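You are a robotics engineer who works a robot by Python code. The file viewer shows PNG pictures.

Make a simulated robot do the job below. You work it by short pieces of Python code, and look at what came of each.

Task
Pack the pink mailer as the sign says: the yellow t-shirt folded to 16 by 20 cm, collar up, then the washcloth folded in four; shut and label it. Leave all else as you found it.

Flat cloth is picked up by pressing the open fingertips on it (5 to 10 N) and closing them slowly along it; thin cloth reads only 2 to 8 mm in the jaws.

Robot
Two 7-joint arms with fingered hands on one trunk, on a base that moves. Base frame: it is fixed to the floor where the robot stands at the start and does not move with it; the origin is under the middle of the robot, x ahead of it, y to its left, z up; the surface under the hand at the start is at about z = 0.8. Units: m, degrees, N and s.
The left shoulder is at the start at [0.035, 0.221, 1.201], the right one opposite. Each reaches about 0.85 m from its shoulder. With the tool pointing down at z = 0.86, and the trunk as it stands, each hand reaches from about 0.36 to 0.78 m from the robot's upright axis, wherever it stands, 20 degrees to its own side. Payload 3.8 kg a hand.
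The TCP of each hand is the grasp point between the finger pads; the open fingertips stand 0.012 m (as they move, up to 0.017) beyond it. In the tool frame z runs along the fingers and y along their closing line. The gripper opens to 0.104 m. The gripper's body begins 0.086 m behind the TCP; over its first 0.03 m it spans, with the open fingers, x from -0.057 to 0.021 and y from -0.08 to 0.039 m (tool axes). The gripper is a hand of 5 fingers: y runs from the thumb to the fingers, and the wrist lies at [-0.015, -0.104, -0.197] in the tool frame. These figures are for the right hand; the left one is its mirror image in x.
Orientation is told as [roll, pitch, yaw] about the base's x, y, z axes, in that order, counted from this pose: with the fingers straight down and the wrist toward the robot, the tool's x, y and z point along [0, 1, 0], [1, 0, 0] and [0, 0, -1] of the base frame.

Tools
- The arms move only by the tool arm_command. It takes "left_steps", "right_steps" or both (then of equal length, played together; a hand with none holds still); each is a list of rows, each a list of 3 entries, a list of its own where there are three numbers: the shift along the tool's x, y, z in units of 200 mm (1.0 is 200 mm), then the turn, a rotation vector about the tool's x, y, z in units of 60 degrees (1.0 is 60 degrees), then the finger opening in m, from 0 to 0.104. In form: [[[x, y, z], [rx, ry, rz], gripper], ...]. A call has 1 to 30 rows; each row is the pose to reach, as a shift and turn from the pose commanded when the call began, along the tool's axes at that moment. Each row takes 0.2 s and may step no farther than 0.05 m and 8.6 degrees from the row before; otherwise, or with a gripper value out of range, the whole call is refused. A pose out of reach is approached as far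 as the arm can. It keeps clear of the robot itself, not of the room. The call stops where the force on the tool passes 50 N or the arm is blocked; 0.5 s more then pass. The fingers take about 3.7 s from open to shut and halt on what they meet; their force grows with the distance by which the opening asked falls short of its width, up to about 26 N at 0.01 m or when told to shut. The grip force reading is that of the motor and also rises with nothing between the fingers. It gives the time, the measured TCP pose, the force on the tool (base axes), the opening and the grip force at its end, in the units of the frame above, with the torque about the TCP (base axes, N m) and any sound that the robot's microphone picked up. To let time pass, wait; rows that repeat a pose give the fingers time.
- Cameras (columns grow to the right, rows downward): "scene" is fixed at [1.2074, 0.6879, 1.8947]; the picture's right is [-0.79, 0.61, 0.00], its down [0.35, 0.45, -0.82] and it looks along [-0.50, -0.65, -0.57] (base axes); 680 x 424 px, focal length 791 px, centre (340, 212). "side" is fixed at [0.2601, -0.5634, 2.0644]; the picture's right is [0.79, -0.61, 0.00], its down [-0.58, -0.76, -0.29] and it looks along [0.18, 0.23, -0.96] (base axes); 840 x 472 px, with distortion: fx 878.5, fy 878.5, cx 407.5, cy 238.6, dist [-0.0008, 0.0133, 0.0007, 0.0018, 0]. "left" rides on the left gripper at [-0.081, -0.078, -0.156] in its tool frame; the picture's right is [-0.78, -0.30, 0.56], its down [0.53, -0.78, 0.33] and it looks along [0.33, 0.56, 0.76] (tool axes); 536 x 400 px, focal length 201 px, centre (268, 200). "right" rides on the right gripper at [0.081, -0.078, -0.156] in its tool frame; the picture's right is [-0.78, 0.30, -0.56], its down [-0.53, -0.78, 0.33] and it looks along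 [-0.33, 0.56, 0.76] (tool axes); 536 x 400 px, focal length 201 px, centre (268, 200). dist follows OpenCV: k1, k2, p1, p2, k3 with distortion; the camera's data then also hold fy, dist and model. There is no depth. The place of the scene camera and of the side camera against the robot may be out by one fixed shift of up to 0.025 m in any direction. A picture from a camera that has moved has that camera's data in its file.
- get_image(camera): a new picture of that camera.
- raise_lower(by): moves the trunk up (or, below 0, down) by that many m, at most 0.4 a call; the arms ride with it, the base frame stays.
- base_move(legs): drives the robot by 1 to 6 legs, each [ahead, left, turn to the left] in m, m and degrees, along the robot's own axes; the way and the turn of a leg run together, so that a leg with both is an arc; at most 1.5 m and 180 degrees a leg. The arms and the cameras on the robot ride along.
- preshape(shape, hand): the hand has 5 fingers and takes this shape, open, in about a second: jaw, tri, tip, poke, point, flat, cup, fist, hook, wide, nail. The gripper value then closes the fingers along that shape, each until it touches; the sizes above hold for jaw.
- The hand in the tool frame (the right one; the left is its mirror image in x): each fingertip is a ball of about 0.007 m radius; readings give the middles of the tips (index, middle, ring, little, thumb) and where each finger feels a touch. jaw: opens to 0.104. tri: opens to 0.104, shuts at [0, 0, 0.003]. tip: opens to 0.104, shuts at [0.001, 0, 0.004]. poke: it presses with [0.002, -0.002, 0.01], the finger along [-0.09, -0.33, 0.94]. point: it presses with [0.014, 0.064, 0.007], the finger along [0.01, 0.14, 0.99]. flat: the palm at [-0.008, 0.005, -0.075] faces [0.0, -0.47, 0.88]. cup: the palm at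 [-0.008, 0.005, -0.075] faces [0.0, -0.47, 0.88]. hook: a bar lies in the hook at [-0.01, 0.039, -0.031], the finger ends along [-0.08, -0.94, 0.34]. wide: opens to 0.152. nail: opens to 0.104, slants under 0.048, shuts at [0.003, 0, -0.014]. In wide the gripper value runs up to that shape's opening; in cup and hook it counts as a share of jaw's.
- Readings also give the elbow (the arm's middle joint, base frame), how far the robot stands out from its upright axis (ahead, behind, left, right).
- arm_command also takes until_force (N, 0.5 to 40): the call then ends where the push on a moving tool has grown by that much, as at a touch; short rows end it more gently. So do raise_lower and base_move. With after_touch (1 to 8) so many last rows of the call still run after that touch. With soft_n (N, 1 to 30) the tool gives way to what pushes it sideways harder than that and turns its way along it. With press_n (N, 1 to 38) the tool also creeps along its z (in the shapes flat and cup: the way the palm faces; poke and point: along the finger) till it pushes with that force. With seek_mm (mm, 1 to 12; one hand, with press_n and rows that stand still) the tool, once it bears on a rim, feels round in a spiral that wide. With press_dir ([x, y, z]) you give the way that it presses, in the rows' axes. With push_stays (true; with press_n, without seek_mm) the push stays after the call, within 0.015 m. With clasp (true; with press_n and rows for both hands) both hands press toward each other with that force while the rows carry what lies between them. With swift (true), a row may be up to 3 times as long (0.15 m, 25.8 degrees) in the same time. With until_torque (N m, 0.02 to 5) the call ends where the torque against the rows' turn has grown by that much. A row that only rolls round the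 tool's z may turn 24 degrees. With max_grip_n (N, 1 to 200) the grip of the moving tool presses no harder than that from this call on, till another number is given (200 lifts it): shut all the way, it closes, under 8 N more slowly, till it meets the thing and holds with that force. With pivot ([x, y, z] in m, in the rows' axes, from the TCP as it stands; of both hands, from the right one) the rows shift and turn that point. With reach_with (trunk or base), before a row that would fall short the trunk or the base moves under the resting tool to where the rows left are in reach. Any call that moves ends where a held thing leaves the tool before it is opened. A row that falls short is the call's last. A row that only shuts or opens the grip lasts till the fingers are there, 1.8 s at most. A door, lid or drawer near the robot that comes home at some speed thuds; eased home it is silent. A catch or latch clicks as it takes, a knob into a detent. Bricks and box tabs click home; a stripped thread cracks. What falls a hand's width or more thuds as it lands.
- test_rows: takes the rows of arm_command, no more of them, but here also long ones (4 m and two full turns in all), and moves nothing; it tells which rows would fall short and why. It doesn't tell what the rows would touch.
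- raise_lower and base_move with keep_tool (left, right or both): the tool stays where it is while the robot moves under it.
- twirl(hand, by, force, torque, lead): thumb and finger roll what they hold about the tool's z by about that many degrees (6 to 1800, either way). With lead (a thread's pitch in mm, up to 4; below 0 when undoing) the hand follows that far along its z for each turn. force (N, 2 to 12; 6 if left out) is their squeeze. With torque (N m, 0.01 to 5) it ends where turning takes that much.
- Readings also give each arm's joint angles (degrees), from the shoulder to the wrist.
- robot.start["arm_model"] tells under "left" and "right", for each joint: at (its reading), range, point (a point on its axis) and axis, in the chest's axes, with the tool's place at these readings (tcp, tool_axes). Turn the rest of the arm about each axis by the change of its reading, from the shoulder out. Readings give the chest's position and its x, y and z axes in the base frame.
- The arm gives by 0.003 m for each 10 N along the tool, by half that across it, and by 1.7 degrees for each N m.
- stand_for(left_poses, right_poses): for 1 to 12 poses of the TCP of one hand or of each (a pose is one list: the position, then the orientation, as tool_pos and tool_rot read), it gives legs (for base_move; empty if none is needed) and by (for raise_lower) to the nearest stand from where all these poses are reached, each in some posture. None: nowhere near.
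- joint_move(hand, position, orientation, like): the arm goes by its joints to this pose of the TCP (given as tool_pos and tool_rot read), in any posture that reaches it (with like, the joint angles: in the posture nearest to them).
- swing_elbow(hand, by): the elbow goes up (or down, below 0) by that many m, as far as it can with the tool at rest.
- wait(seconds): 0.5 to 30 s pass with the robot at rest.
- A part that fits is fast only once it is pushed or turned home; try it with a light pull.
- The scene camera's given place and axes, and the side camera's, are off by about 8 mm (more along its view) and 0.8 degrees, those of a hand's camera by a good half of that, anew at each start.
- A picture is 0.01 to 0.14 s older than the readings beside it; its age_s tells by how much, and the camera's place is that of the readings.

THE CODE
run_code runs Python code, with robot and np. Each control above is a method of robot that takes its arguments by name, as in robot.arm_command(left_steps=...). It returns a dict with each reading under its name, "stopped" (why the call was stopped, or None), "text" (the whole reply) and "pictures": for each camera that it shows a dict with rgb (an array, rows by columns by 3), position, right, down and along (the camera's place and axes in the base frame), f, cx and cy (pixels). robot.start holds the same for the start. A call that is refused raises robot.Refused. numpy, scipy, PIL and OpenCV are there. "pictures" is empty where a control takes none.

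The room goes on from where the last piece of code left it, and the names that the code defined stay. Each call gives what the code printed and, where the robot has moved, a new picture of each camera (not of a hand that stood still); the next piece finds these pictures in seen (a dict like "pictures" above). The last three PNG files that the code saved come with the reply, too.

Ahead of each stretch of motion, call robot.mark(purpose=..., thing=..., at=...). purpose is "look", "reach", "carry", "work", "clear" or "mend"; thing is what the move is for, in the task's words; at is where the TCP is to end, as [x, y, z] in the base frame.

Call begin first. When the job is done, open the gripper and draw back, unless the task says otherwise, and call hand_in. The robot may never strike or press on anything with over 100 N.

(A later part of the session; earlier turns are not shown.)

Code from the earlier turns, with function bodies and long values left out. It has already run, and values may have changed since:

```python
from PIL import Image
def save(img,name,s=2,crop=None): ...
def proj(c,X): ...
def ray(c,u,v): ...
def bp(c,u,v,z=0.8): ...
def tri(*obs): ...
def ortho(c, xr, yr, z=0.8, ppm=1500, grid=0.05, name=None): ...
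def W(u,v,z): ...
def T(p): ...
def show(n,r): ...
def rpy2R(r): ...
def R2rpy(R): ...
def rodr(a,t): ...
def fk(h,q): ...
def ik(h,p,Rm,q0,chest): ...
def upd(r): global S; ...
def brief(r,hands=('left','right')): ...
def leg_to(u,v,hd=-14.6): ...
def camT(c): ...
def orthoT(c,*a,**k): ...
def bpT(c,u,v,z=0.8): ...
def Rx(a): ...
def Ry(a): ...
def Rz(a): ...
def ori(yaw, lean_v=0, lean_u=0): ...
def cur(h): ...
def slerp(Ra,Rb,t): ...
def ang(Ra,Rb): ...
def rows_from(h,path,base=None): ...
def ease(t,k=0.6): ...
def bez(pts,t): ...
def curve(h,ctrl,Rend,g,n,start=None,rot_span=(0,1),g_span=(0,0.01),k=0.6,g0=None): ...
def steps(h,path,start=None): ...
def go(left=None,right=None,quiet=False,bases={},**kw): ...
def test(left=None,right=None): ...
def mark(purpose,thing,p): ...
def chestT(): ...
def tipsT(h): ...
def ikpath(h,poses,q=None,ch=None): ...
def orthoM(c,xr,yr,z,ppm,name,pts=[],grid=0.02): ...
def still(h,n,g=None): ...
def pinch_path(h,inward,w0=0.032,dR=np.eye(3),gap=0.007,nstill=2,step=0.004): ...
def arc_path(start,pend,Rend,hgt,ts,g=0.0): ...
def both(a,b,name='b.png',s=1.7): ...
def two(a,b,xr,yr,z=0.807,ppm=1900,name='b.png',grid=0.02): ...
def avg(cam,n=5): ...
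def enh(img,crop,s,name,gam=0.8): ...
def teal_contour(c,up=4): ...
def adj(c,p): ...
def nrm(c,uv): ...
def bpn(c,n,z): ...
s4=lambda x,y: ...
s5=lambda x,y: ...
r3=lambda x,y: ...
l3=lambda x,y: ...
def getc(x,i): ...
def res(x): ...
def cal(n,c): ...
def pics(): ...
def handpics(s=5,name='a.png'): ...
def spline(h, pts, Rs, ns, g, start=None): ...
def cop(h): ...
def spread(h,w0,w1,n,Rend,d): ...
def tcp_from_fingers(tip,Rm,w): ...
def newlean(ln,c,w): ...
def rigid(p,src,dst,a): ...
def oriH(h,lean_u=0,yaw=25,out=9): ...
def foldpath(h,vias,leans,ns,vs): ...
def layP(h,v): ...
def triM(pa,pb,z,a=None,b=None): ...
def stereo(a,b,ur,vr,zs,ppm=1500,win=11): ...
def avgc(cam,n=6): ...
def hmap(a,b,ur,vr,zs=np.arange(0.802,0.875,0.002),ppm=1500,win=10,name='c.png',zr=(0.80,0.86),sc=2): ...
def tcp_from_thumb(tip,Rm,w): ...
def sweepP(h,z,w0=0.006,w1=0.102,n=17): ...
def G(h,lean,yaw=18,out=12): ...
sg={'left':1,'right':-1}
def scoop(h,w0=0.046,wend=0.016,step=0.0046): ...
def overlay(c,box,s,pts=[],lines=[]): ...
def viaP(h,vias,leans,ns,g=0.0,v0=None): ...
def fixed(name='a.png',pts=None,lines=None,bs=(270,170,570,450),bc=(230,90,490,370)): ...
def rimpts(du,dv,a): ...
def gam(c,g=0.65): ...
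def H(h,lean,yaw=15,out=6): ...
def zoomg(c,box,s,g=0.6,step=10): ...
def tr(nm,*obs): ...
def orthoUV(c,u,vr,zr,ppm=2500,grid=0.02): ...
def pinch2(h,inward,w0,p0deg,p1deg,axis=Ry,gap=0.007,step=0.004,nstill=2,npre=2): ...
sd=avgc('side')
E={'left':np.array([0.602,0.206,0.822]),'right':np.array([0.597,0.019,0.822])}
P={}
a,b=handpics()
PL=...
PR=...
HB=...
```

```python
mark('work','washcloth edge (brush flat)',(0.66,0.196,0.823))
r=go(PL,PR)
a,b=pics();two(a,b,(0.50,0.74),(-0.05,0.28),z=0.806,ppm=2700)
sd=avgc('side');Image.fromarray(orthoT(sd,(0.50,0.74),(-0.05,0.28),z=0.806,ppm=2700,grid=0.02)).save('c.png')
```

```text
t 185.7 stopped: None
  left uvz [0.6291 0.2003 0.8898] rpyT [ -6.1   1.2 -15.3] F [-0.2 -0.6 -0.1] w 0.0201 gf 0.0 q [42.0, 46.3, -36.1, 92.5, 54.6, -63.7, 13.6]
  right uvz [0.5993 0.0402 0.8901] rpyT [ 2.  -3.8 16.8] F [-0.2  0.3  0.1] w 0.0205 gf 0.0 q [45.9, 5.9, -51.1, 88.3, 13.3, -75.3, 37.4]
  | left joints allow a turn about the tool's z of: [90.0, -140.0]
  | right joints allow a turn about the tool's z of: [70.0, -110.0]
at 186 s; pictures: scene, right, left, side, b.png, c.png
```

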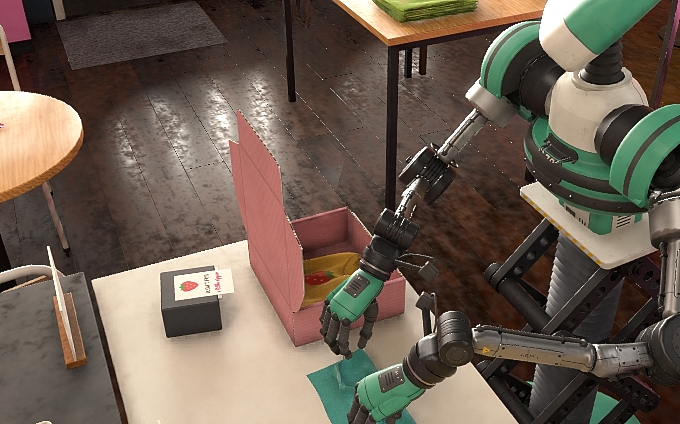

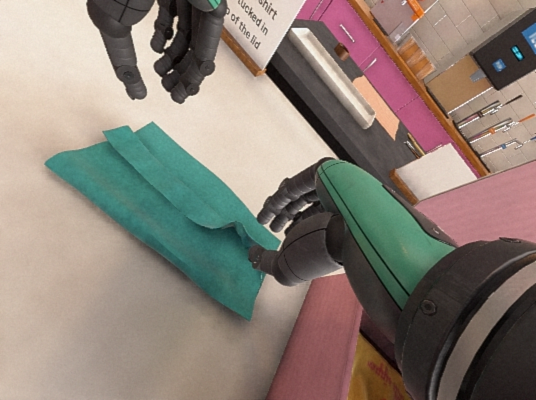

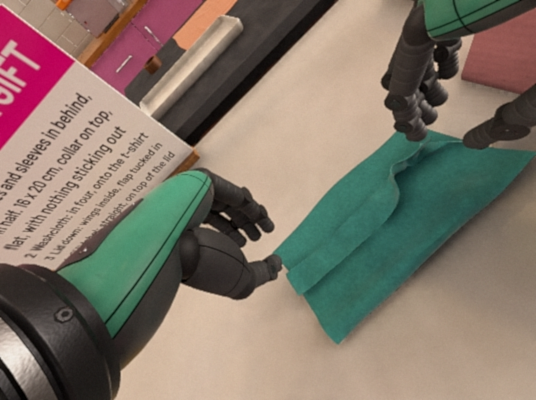

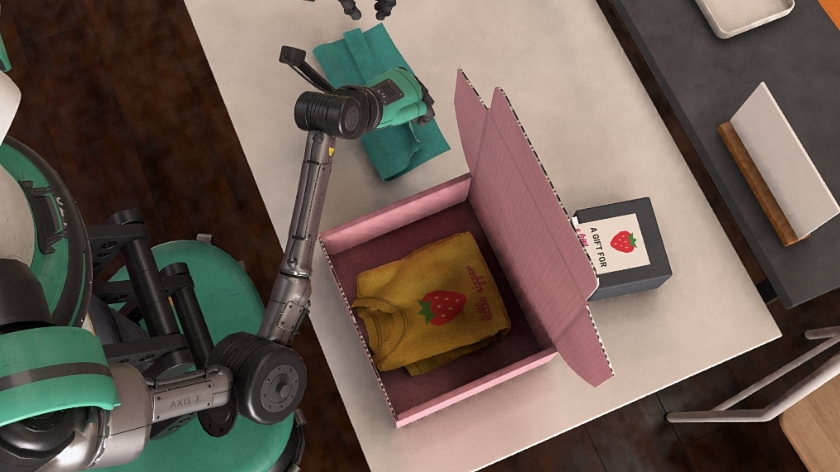

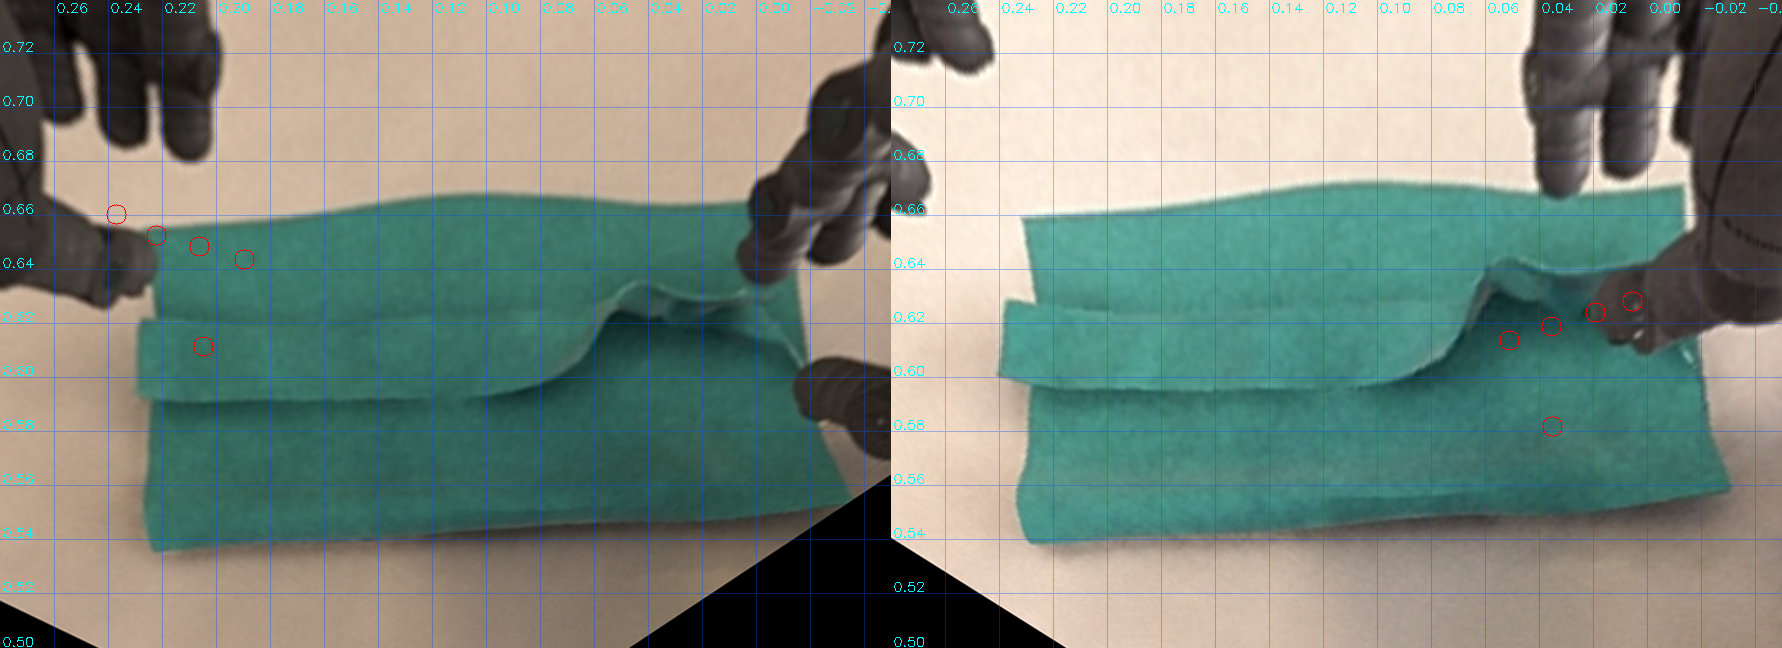

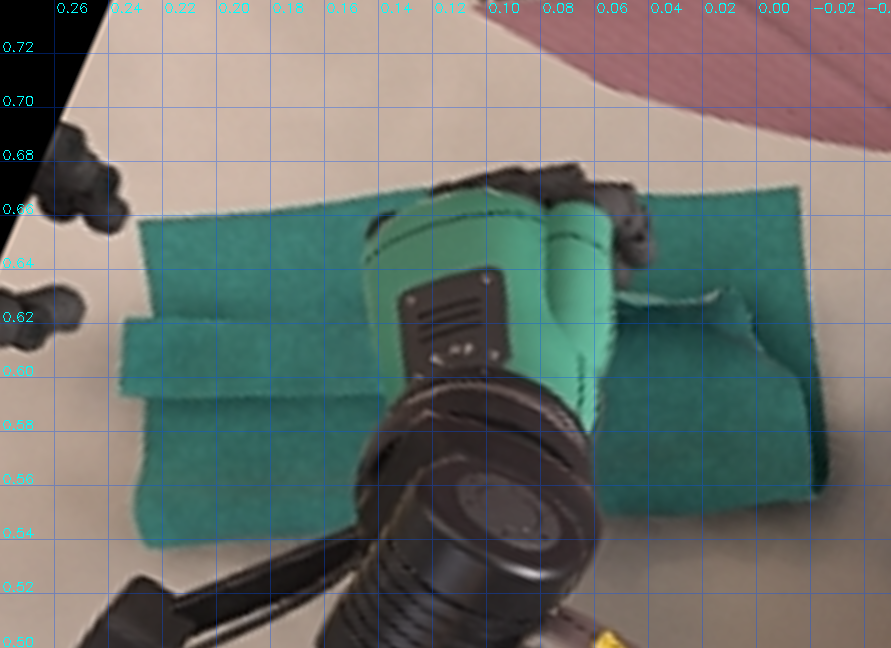

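```python
TH={'left':np.array([0.553,0.180,0.812]),'right':np.array([0.562,0.050,0.812])}
def sweepR(h,w):
    span=w+0.016
    return G(h,3.8-np.degrees(np.arcsin(min(0.0052/span,0.22))))
mark('reach','washcloth edge (smooth flat)',(0.565,0.177,0.817))
AP={}
for h in sg:
    Rm=sweepR(h,0.005);p=tcp_from_thumb(TH[h],Rm,0.005)
    AP[h]=curve(h,[p+[-0.005,0,0.06],p+[-0.002,0,0.016]],Rm,0.005,6);TH[h+'p']=p;print(p,steps(h,AP[h]))
r=go(AP['left'],AP['right'],quiet=True)
D={h:[(TH[h+'p']+[0,0,dz],sweepR(h,0.005),0.005) for dz in(0.008,0.003,0,-0.003,-0.006)] for h in sg}
r=go(D['left'],D['right'],until_force=2.5)
for h in sg: print(cop(h));print(tipsT(h).round(4))
a,b=handpics()
```

```text
[0.5622 0.1778 0.817 ] (np.float64(0.0222), np.float64(2.9))
[0.5712 0.0522 0.817 ] (np.float64(0.0148), np.float64(2.3))
t 188.9 stopped: stopped in row 5 (right hand): the force on the tool changed by as much as was asked; the commanded pose now lies on the row's line, as far along as the tool got
  left uvz [0.5631 0.1777 0.8167] rpyT [ -9.2 -12.  -16.1] F [ 0.  -0.1  0.9] w 0.0042 gf 0.1 q [17.1, 55.5, -33.3, 106.7, 43.2, -35.4, 23.8]
  right uvz [0.5712 0.0524 0.8171] rpyT [  8.9 -11.6  16.3] F [-0.2 -0.1  1.4] w 0.0046 gf 0.2 q [33.9, 11.0, -54.4, 91.4, 4.1, -56.8, 46.0]
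  | left joints allow a turn about the tool's z of: [180.0, -150.0]
  | right joints allow a turn about the tool's z of: [50.0, -130.0]
  | stopped in row 5 (right hand): the force on the tool changed by as much as was asked; the commanded pose now lies on the row's line, as far along as the tool got
[-0.0327  0.0374]
[[0.5707 0.1695 0.8158]
 [0.576  0.1839 0.8133]
 [0.5808 0.2004 0.8149]
 [0.5856 0.2166 0.8241]
 [0.554  0.1791 0.812 ]]
[ 0.0192 -0.0171]
[[0.579  0.0612 0.8161]
 [0.5837 0.0457 0.8128]
 [0.5892 0.0288 0.8148]
 [0.5933 0.0138 0.8248]
 [0.5618 0.05   0.8124]]
at 189 s; pictures: scene, right, left, side, a.png
```

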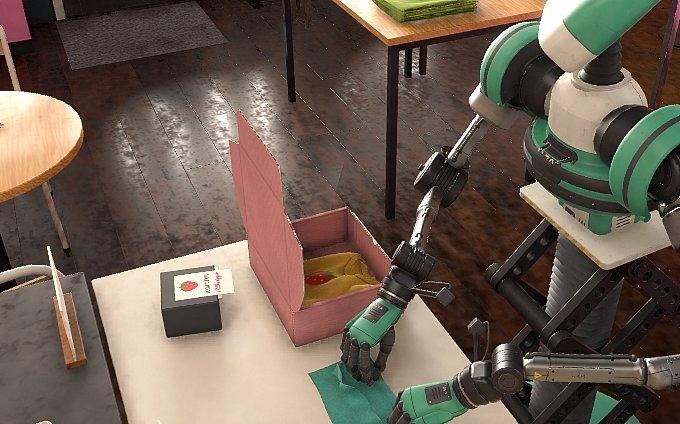

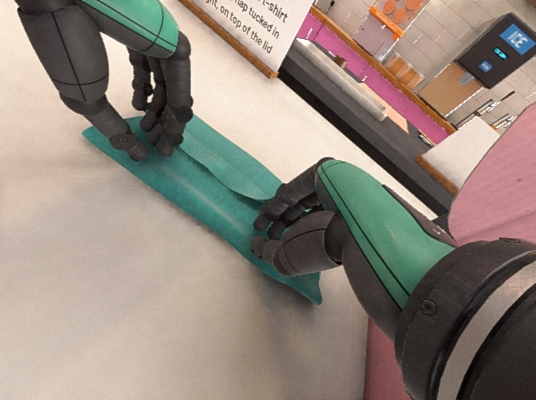

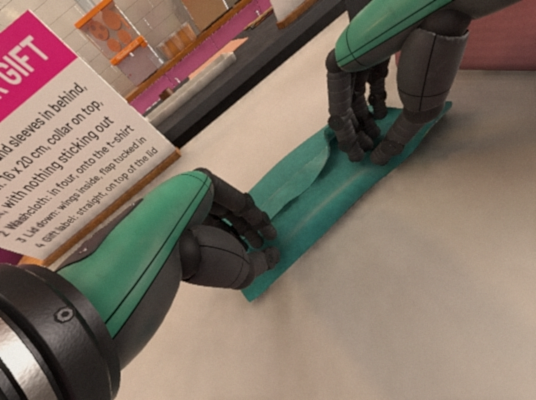

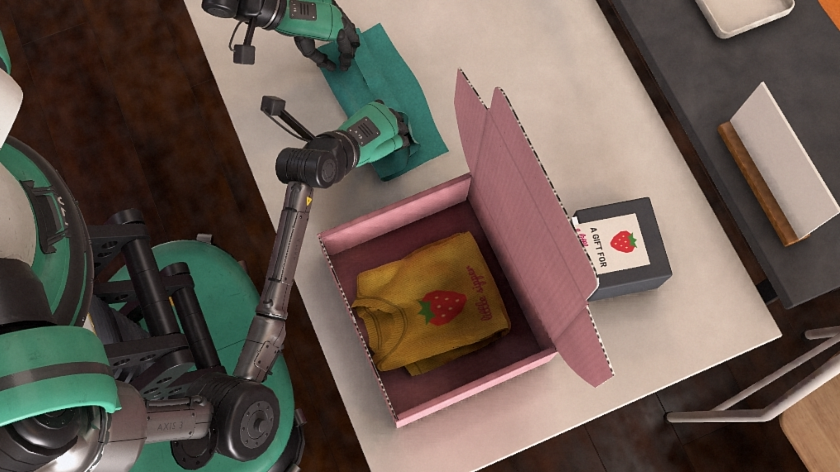

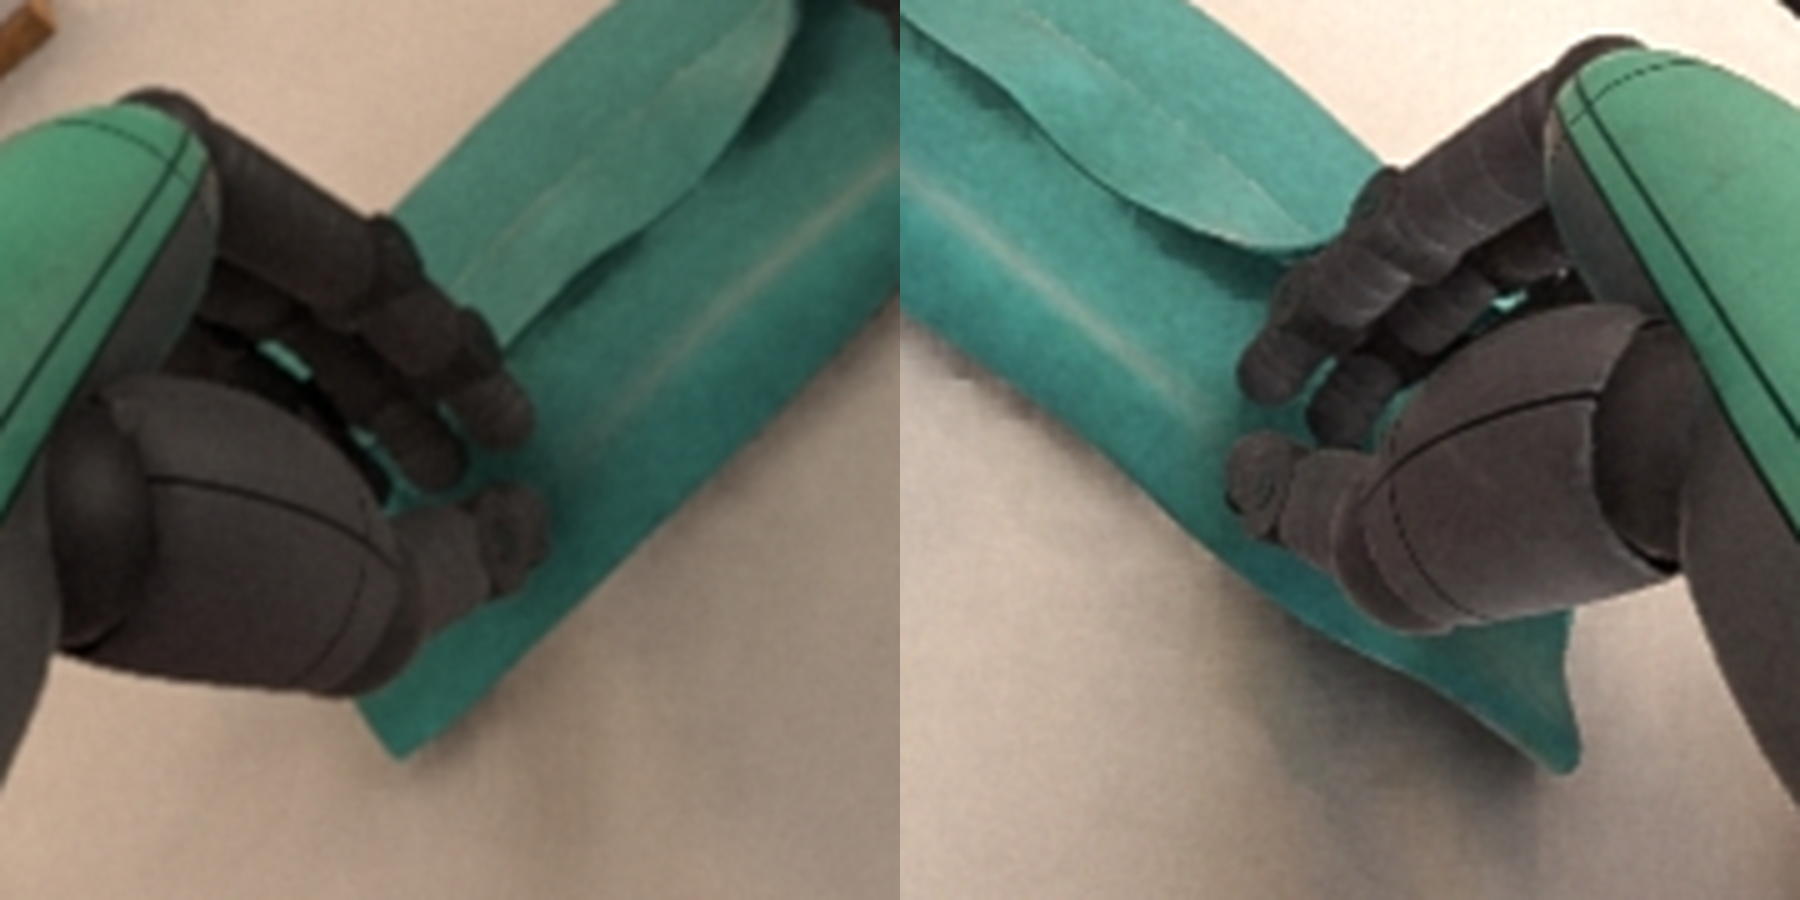

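```python
mark('work','washcloth edge (smooth flat)',(0.60,0.165,0.818))
SP={}
for h in sg:
    th=tipsT(h)[4];off=cur(h)[0]-tcp_from_thumb(th,cur(h)[1],0.005);SP[h]=[]
    for i in range(1,17):
        w=0.005+0.088*i/16;span=w+0.016
        Rm=G(h,3.8-np.degrees(np.arcsin(min((0.0058 if h=='left' else 0.0066)/span,0.26))))
        SP[h].append((tcp_from_thumb(th,Rm,w)+off,Rm,w))
r=go(SP['left'],SP['right'],press_n=2.5)
tt={h:tipsT(h) for h in sg}
LP={h:spline(h,[cur(h)[0]+[0.003,0,0.014],cur(h)[0]+[0.0,sg[h]*0.012,0.065]],[G(h,0),G(h,0)],[2,3],0.093) for h in sg}
r=go(LP['left'],LP['right'])
print(tt)
a,b=pics();two(a,b,(0.50,0.74),(-0.05,0.28),z=0.806,ppm=2700)
```

```text
t 192.7 stopped: None
  left uvz [0.6058 0.1638 0.8154] rpyT [-11.2  -3.1 -17.9] F [ 0.5 -0.2  0.4] w 0.0931 gf 0.0 q [32.9, 46.2, -39.2, 92.6, 55.1, -48.0, 12.6]
  right uvz [0.6139 0.0661 0.8165] rpyT [11.6 -3.6 17.7] F [0.2 0.1 2.4] w 0.0946 gf 0.0 q [43.6, 4.0, -51.7, 74.4, 19.0, -56.8, 36.6]
  | left joints allow a turn about the tool's z of: [90.0, -160.0]
  | right joints allow a turn about the tool's z of: [60.0, -80.0]
t 194.3 stopped: None
  left uvz [0.6054 0.176  0.88  ] rpyT [-11.6  -3.5 -17.3] F [ 0.  -0.1 -0.1] w 0.0923 gf 0.1 q [35.4, 50.6, -35.5, 98.9, 59.0, -54.4, 15.0]
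  right uvz [0.6136 0.0542 0.8804] rpyT [11.6 -3.9 17.7] F [ 0.2 -0.3  0.1] w 0.0946 gf 0.0 q [46.0, 6.3, -48.8, 83.4, 21.7, -66.1, 36.2]
  | left joints allow a turn about the tool's z of: [110.0, -180.0]
  | right joints allow a turn about the tool's z of: [70.0, -90.0]
{'left': array([[0.6543, 0.1415, 0.8152],
       [0.6608, 0.1568, 0.8126],
       [0.6658, 0.173 , 0.8128],
       [0.6689, 0.1909, 0.8268],
       [0.5506, 0.1815, 0.8102]]), 'right': array([[0.6635, 0.0885, 0.8169],
       [0.6685, 0.0729, 0.8145],
       [0.6739, 0.0569, 0.8129],
       [0.6767, 0.0385, 0.8277],
       [0.5604, 0.0506, 0.8107]])}
at 194 s; pictures: scene, right, left, side, b.png
```

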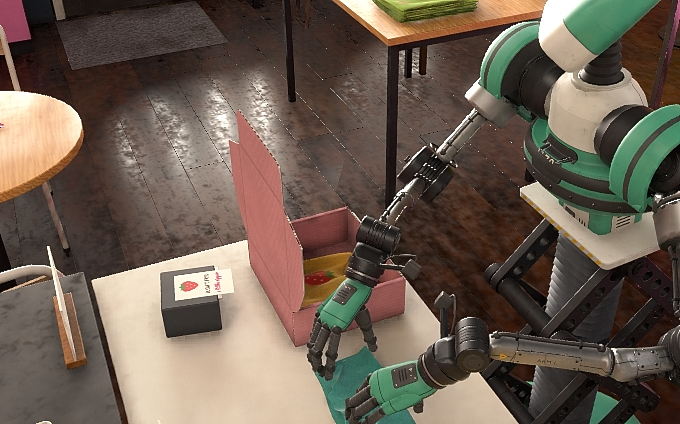

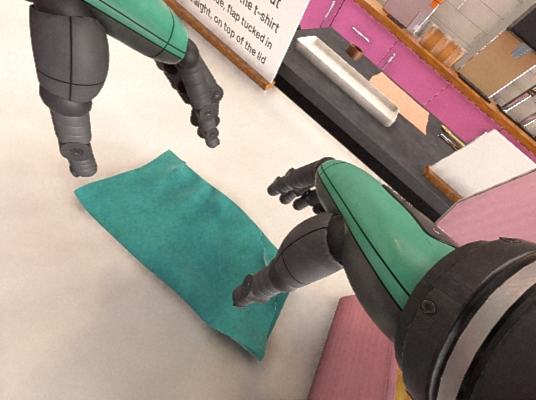

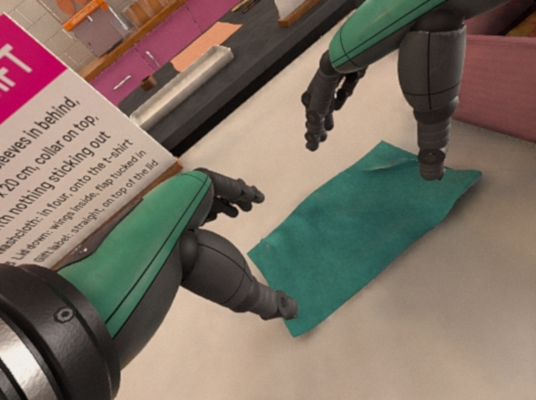

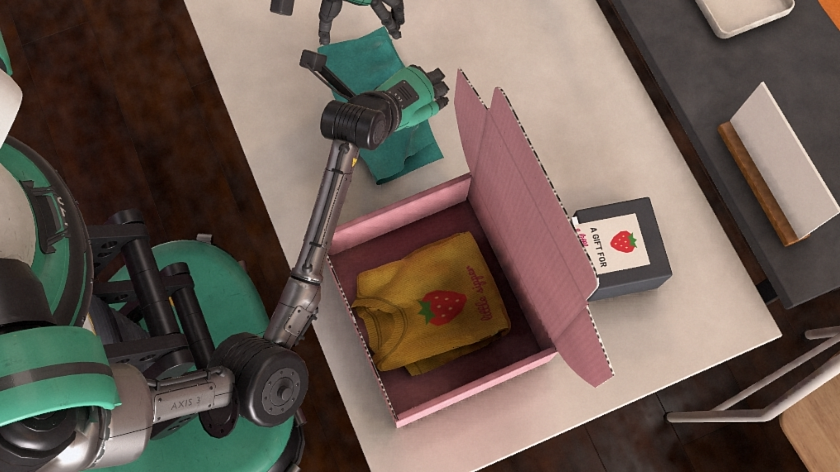

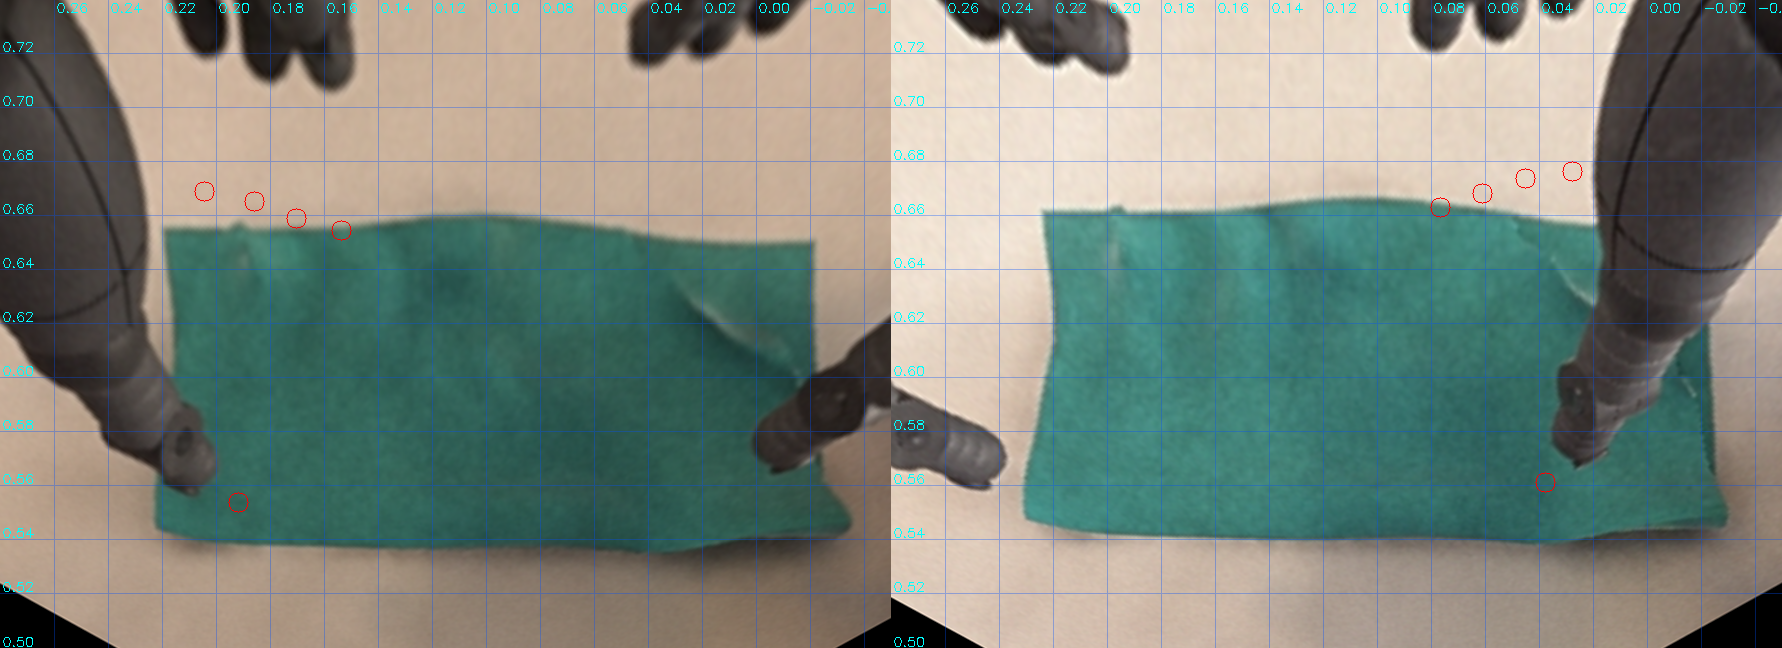

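```python
a=avgc('left',10);b=avgc('right',10);sd=avgc('side',10);sc=avgc('scene',10)
def enh2(im):
    g=im.astype(float);L=g.mean(2);m=(g[...,1]>g[...,0]*1.25);lo,hi=np.percentile(L[m],[0.5,99.8])
    return np.clip((g-lo*0.8)/(hi*1.25-lo*0.8)*255,0,255).astype(np.uint8)
def zz(c,box,s): return enh2(np.array(Image.fromarray(c['rgb']).crop(box).resize(((box[2]-box[0])*s,(box[3]-box[1])*s),Image.LANCZOS)))
Image.fromarray(np.vstack([np.hstack([zz(a,(350,130,460,220),8),zz(b,(210,225,320,315),8)]),np.hstack([zz(sd,(360,110,470,200),8),zz(sc,(295,330,405,420),8)])])).save('a.png')
```

```text
at 194 s; pictures: a.png
```

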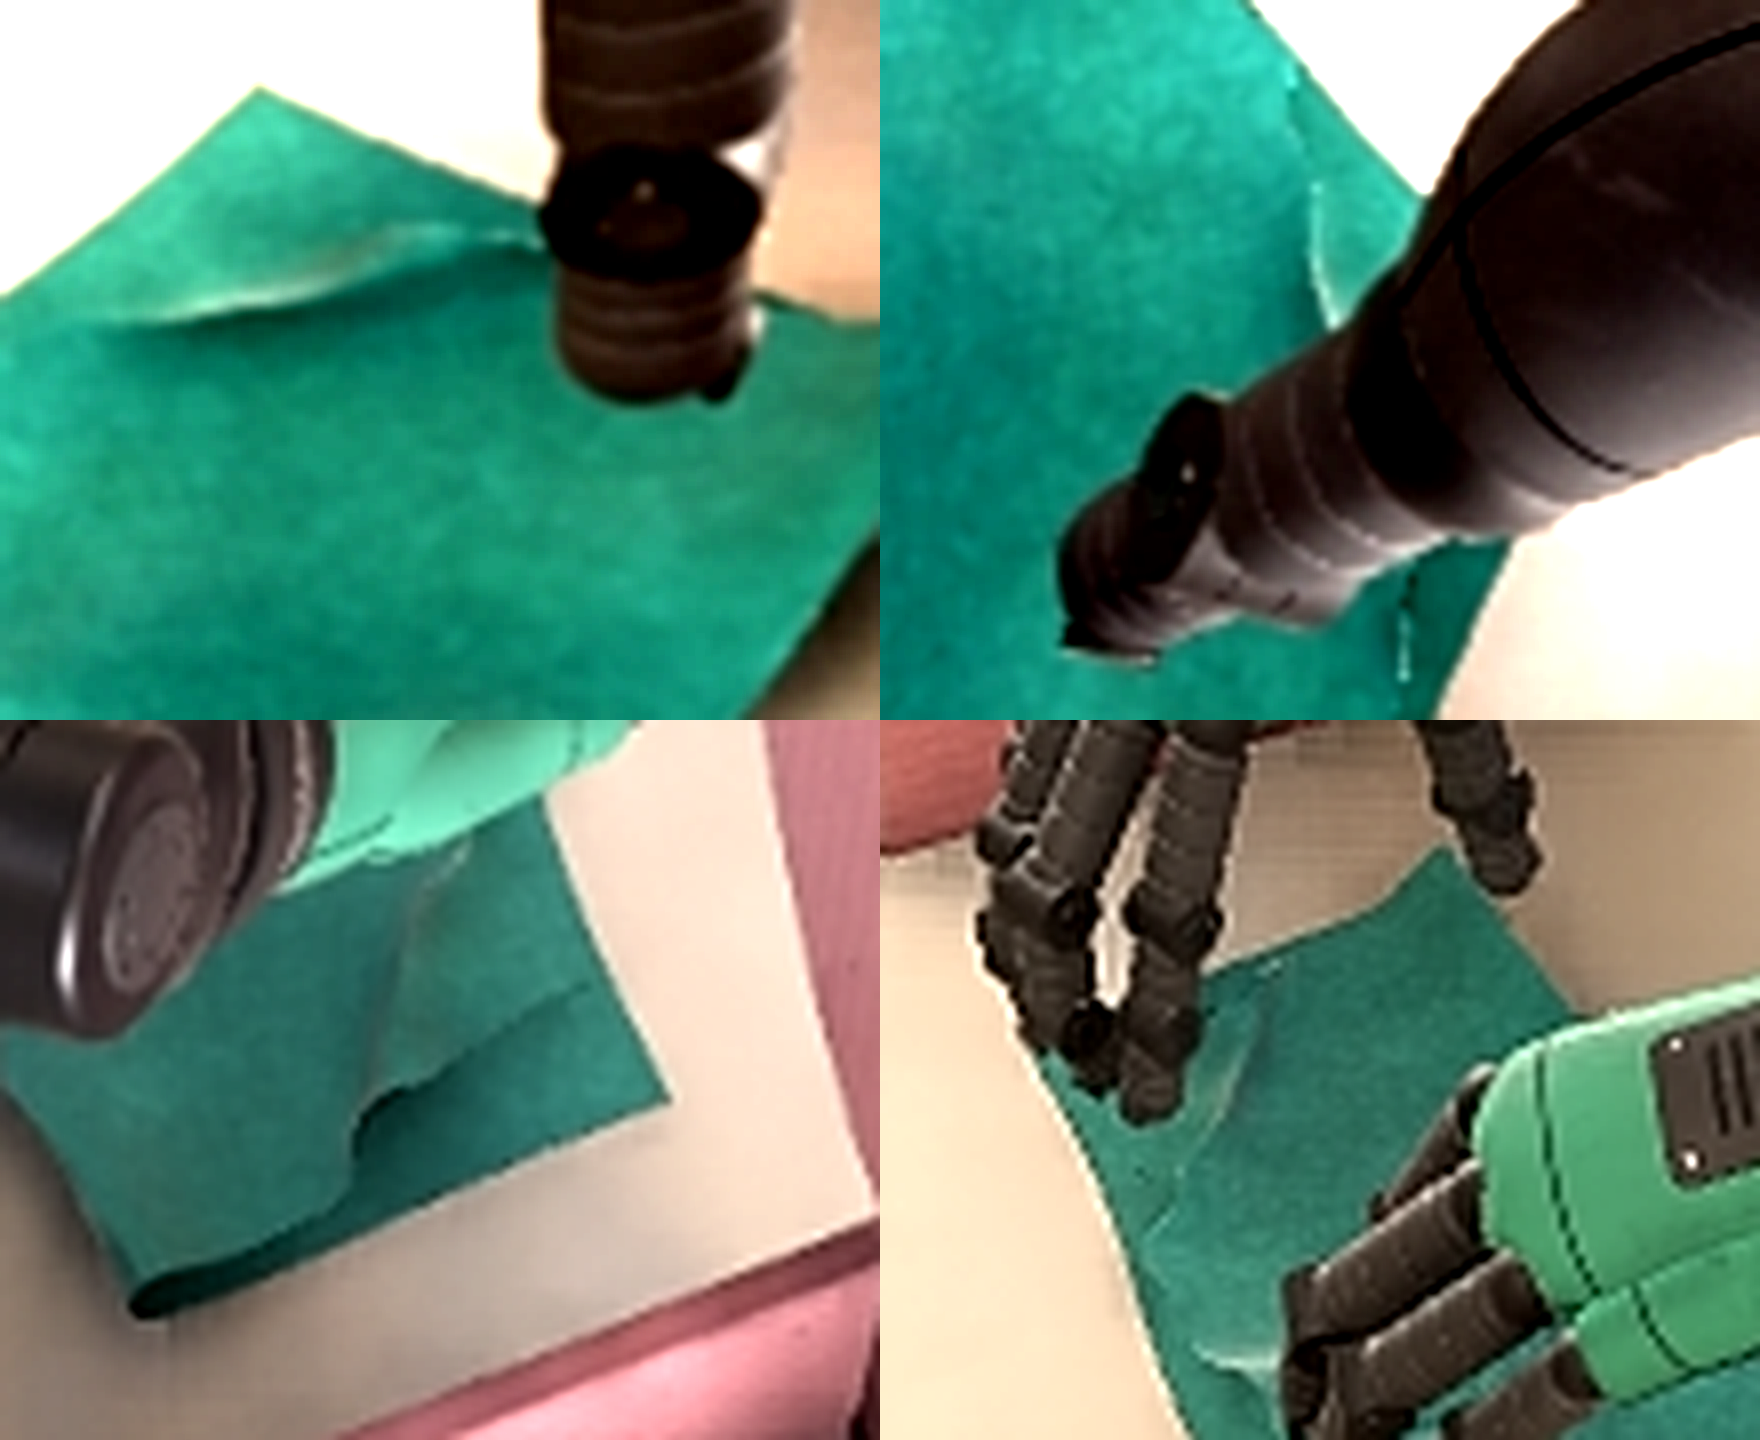

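```python
Rc=ori(-90,2,5);pc=np.array([0.596,0.099,0.816])
mark('reach','washcloth middle',pc)
PL=curve('left',[(0.60,0.17,0.90),pc+[0,0.005,0.07],pc+[0,0,0.016]],Rc,0.042,13,rot_span=(0.04,0.97))
Rrest=ori(10,-40,-10)
PR=curve('right',[(0.53,0.0,0.96),(0.46,-0.12,1.02),(0.42,-0.25,1.02)],Rrest,0.05,13,rot_span=(0.15,1))
print(steps('left',PL),steps('right',PR));test(PL,PR)
def handpts(h,p,Rm):
    s=1 if h=='right' else -1
    L=np.array([[0.081*s,-0.078,-0.156],[0.04*s,-0.085,-0.17],[-0.015*s,-0.104,-0.197],[-0.015*s,-0.06,-0.15],[-0.018*s,-0.01,-0.10],[0,-0.055,-0.08],[-0.018*s,0.04,-0.04],[0,0.03,0],[0,-0.03,0]])
    return L@Rm.T+p,np.array([0.025,0.015,0.05,0.04,0.042,0.025,0.04,0.02,0.012])
def handgap(PL,PR):
    out=[]
    for (p,Ra,_),(q,Rb,_) in zip(PL,PR):
        A,ra=handpts('left',p,Ra);B,rb=handpts('right',q,Rb)
        out.append((np.linalg.norm(A[:,None]-B[None],axis=2)-ra[:,None]-rb[None]).min())
    return np.round(out,3)
print(handgap(PL,PR))
```

```text
(np.float64(0.0126), np.float64(8.1)) (np.float64(0.0416), np.float64(3.8))
right hand would fall short: row 10, 11, 12, 13 (row 10: joint 4 at its end (1 is at the shoulder); short by 0.029 m and 3.0 degrees; the last pose is in reach with the trunk moved by 0.05 m; with reach_with the robot looks for a place from which the rows are in reach)
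left fingertips at the last pose, as now bent (base frame): [[0.582, -0.105, 0.831], [0.599, -0.108, 0.83], [0.615, -0.114, 0.832], [0.631, -0.116, 0.848], [0.615, -0.002, 0.828]]
right fingertips at the last pose, as now bent (base frame): [[0.396, -0.352, 1.035], [0.395, -0.365, 1.024], [0.394, -0.381, 1.016], [0.386, -0.401, 1.02], [0.292, -0.333, 1.006]]
[0.04  0.057 0.082 0.105 0.126 0.15  0.178 0.207 0.236 0.264 0.289 0.309 0.325]
at 194 s; pictures: scene, side
```

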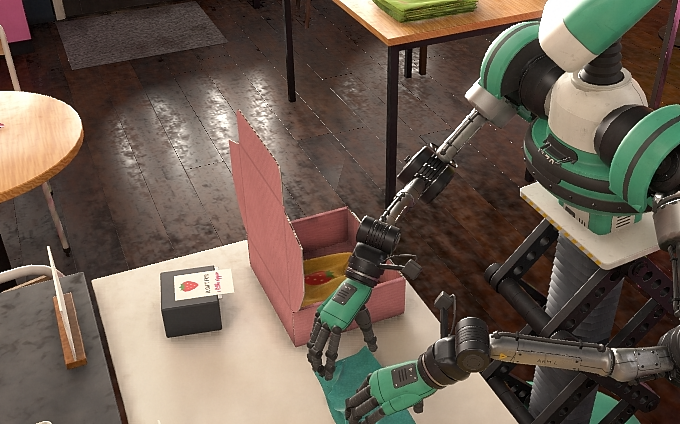

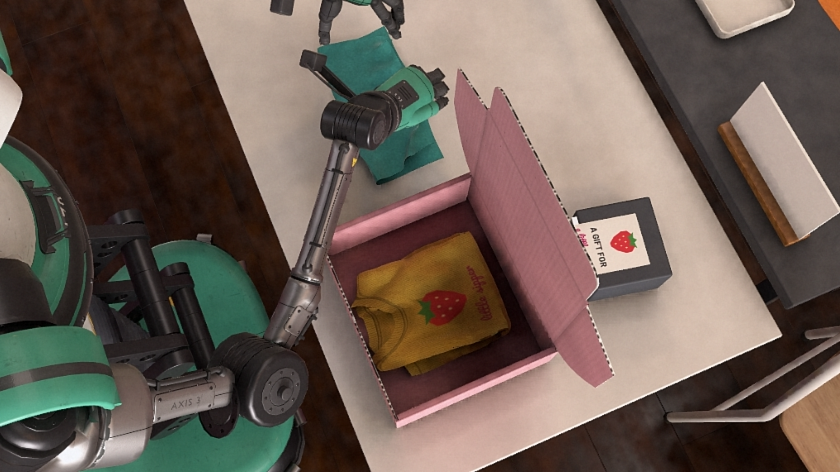

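```python
Rrest=ori(10,-40,0)
PR=curve('right',[(0.53,0.0,0.96),(0.50,-0.12,1.02),(0.50,-0.26,1.02)],Rrest,0.05,13,rot_span=(0.15,1))
t_=robot.test_rows(left_steps=rows_from('left',PL),right_steps=rows_from('right',PR))['text'];print(t_.split('\n')[0],handgap(PL,PR))
if t_.startswith('every'):
    r=go(PL,PR)
    a=avgc('left');sd=avgc('side')
    Image.fromarray(np.hstack([orthoM(a,(0.50,0.70),(-0.05,0.26),0.806,2900,None,tipsT('left'),0.02),orthoM(sd,(0.50,0.70),(-0.05,0.26),0.806,2900,None,tipsT('left'),0.02)])).save('b.png')
```

```text
every row is in reach [0.04  0.057 0.082 0.103 0.12  0.141 0.164 0.189 0.216 0.241 0.265 0.286 0.302]
t 197.4 stopped: None
  left uvz [0.5965 0.0994 0.832 ] rpyT [ -5.1  -2.3 -90.1] F [-0.  -0.2  0.2] w 0.0426 gf 0.1 q [55.0, 26.7, -45.8, 59.5, 87.6, -81.7, -72.5]
  right uvz [ 0.4994 -0.2596  1.0212] rpyT [39.5 -6.4  7.8] F [0.  0.2 0. ] w 0.0498 gf 0.1 q [2.4, 47.7, 13.9, 122.8, 80.9, -66.9, 22.6]
  | left joints allow a turn about the tool's z of: [30.0, -210.0]
  | right joints allow a turn about the tool's z of: [150.0, -180.0]
at 197 s; pictures: scene, right, left, side, b.png
```

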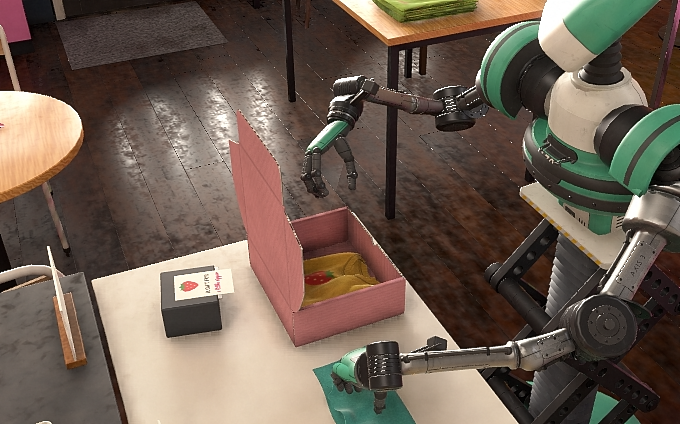

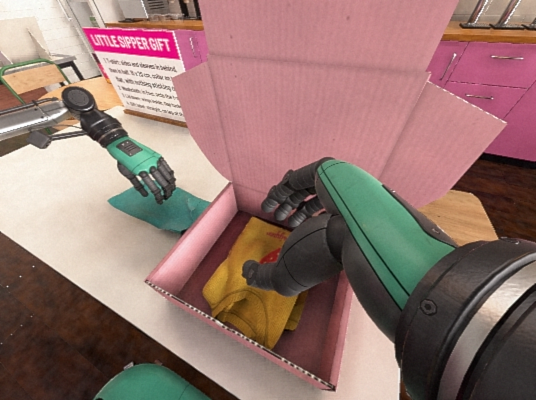

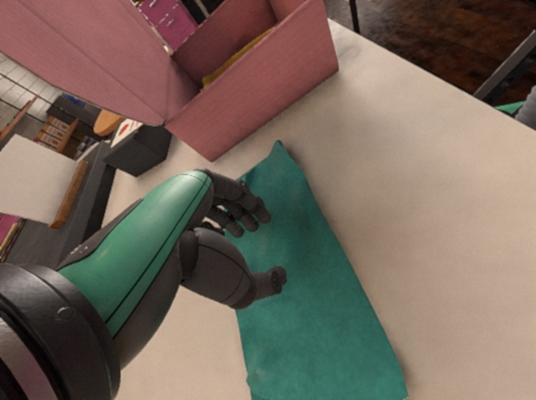

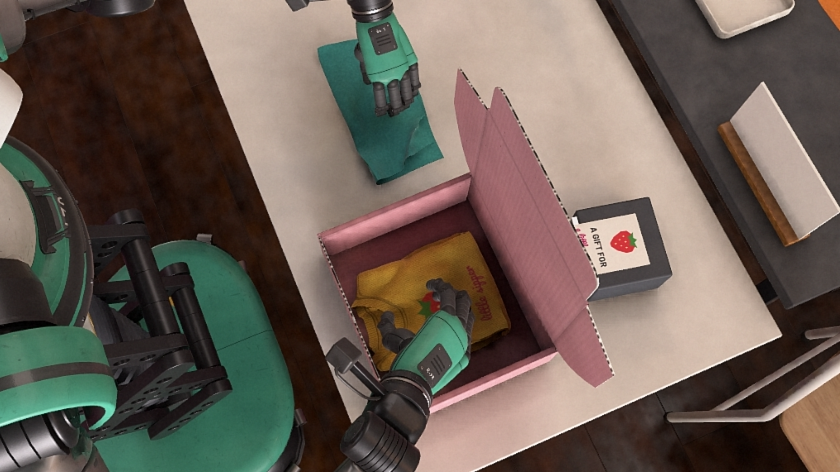

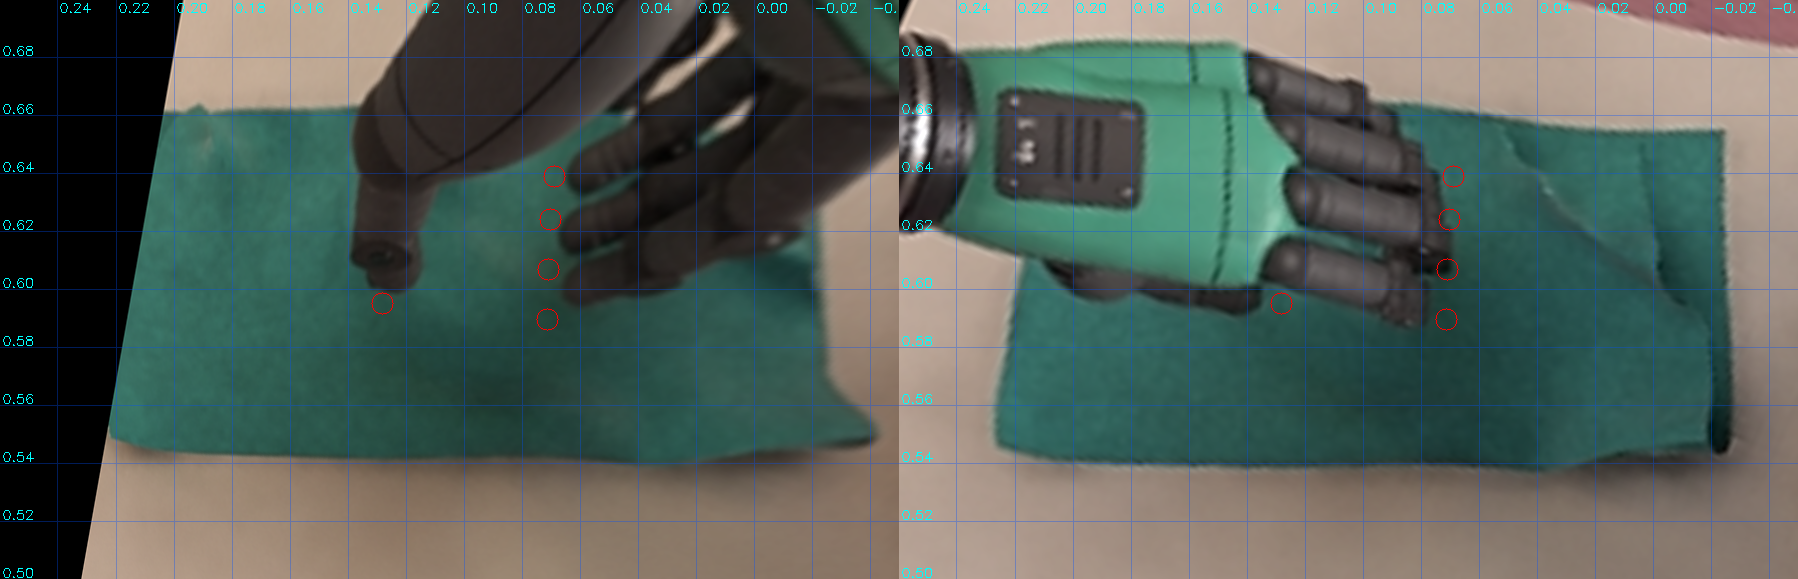

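```python
D=[(np.array([0.596,0.099,z]),Rc,0.042) for z in(0.824,0.819,0.816,0.813,0.810)]
r=go(D,None,until_force=4,quiet=True)
r=go(still('left',3),None,press_n=8)
print(cop('left'));print(tipsT('left').round(4))
```

```text
t 200.0 stopped: None
  left uvz [0.5958 0.0982 0.8155] rpyT [ -4.7  -1.6 -90. ] F [-0.9  0.6  8.2] w 0.0418 gf 0.1 q [54.3, 25.6, -46.2, 57.8, 86.4, -80.3, -73.9]
  right uvz [ 0.4986 -0.2593  1.0215] rpyT [39.4 -6.4  7.8] F [-0.  -0.2 -0.1] w 0.0498 gf 0.1 q [2.4, 47.7, 13.7, 122.8, 80.8, -66.9, 22.7]
  | left joints allow a turn about the tool's z of: [30.0, -210.0]
[-0.0012  0.0337]
[[0.5893 0.0701 0.8134]
 [0.6066 0.0698 0.8109]
 [0.6235 0.069  0.8146]
 [0.6384 0.0675 0.8248]
 [0.5952 0.1271 0.8121]]
at 200 s; pictures: scene, left, side
```

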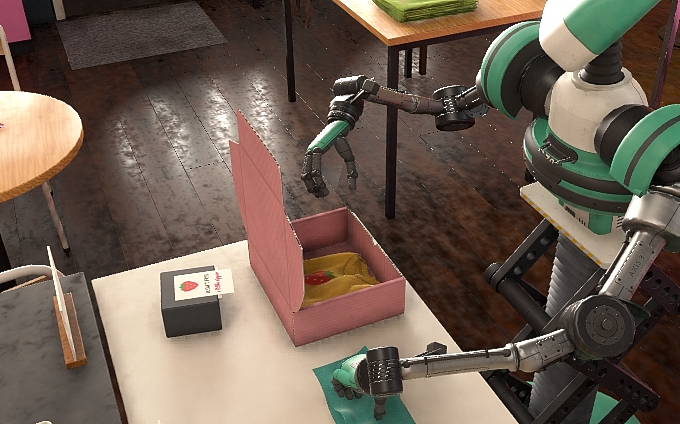

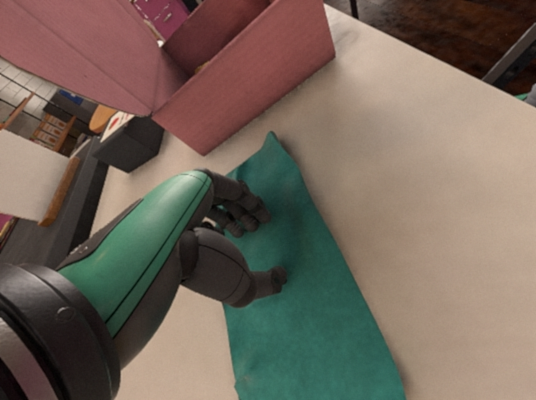

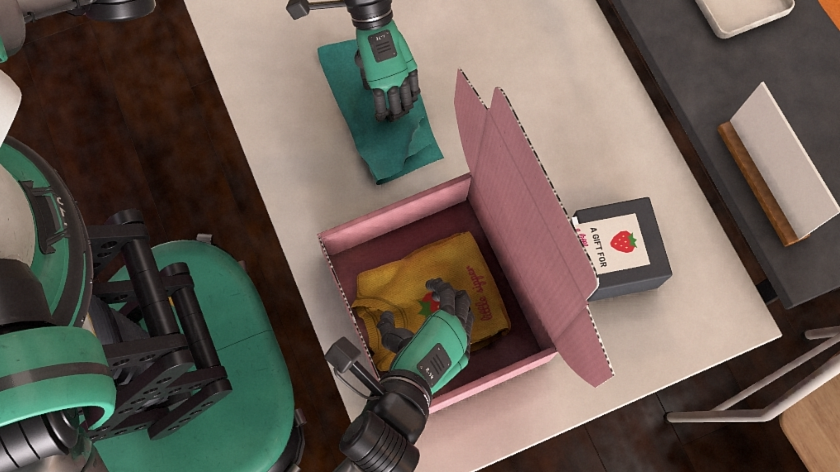

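```python
mark('work','washcloth middle (pinch)',cur('left')[0])
PL=pinch2('left',[0,0,0],0.042,2.2,-2.0,axis=Rx)
r=go(PL,None,press_n=8,max_grip_n=12)
t=tipsT('left');print(cop('left'),np.linalg.norm(t[0]-t[4]),np.linalg.norm(t[1]-t[4]));print(t.round(4))
a=avgc('left');sd=avgc('side');b=avgc('right')
Image.fromarray(np.hstack([zoomg(a,(190,130,400,400),4),zoomg(sd,(300,10,510,280),4,0.8)])).save('a.png')
```

```text
t 203.4 stopped: None
  left uvz [0.5957 0.0975 0.8125] rpyT [ -4.8  -4.2 -90.1] F [-0.  -1.6  8.2] w 0.0129 gf 11.7 q [53.5, 25.3, -44.7, 56.2, 88.1, -80.3, -76.4]
  right uvz [ 0.4986 -0.2596  1.0215] rpyT [39.4 -6.4  7.8] F [ 0.1 -0.3  0.1] w 0.0498 gf 0.0 q [2.4, 47.7, 13.8, 122.9, 80.8, -66.9, 22.7]
  | left joints allow a turn about the tool's z of: [30.0, -210.0]
[ 0.0036 -0.0041] 0.015370751445521481 0.018961803711672585
[[0.5898 0.0856 0.8115]
 [0.607  0.0853 0.8107]
 [0.6223 0.088  0.8113]
 [0.6378 0.0873 0.8211]
 [0.5951 0.1    0.8124]]
at 203 s; pictures: scene, left, side, a.png
```

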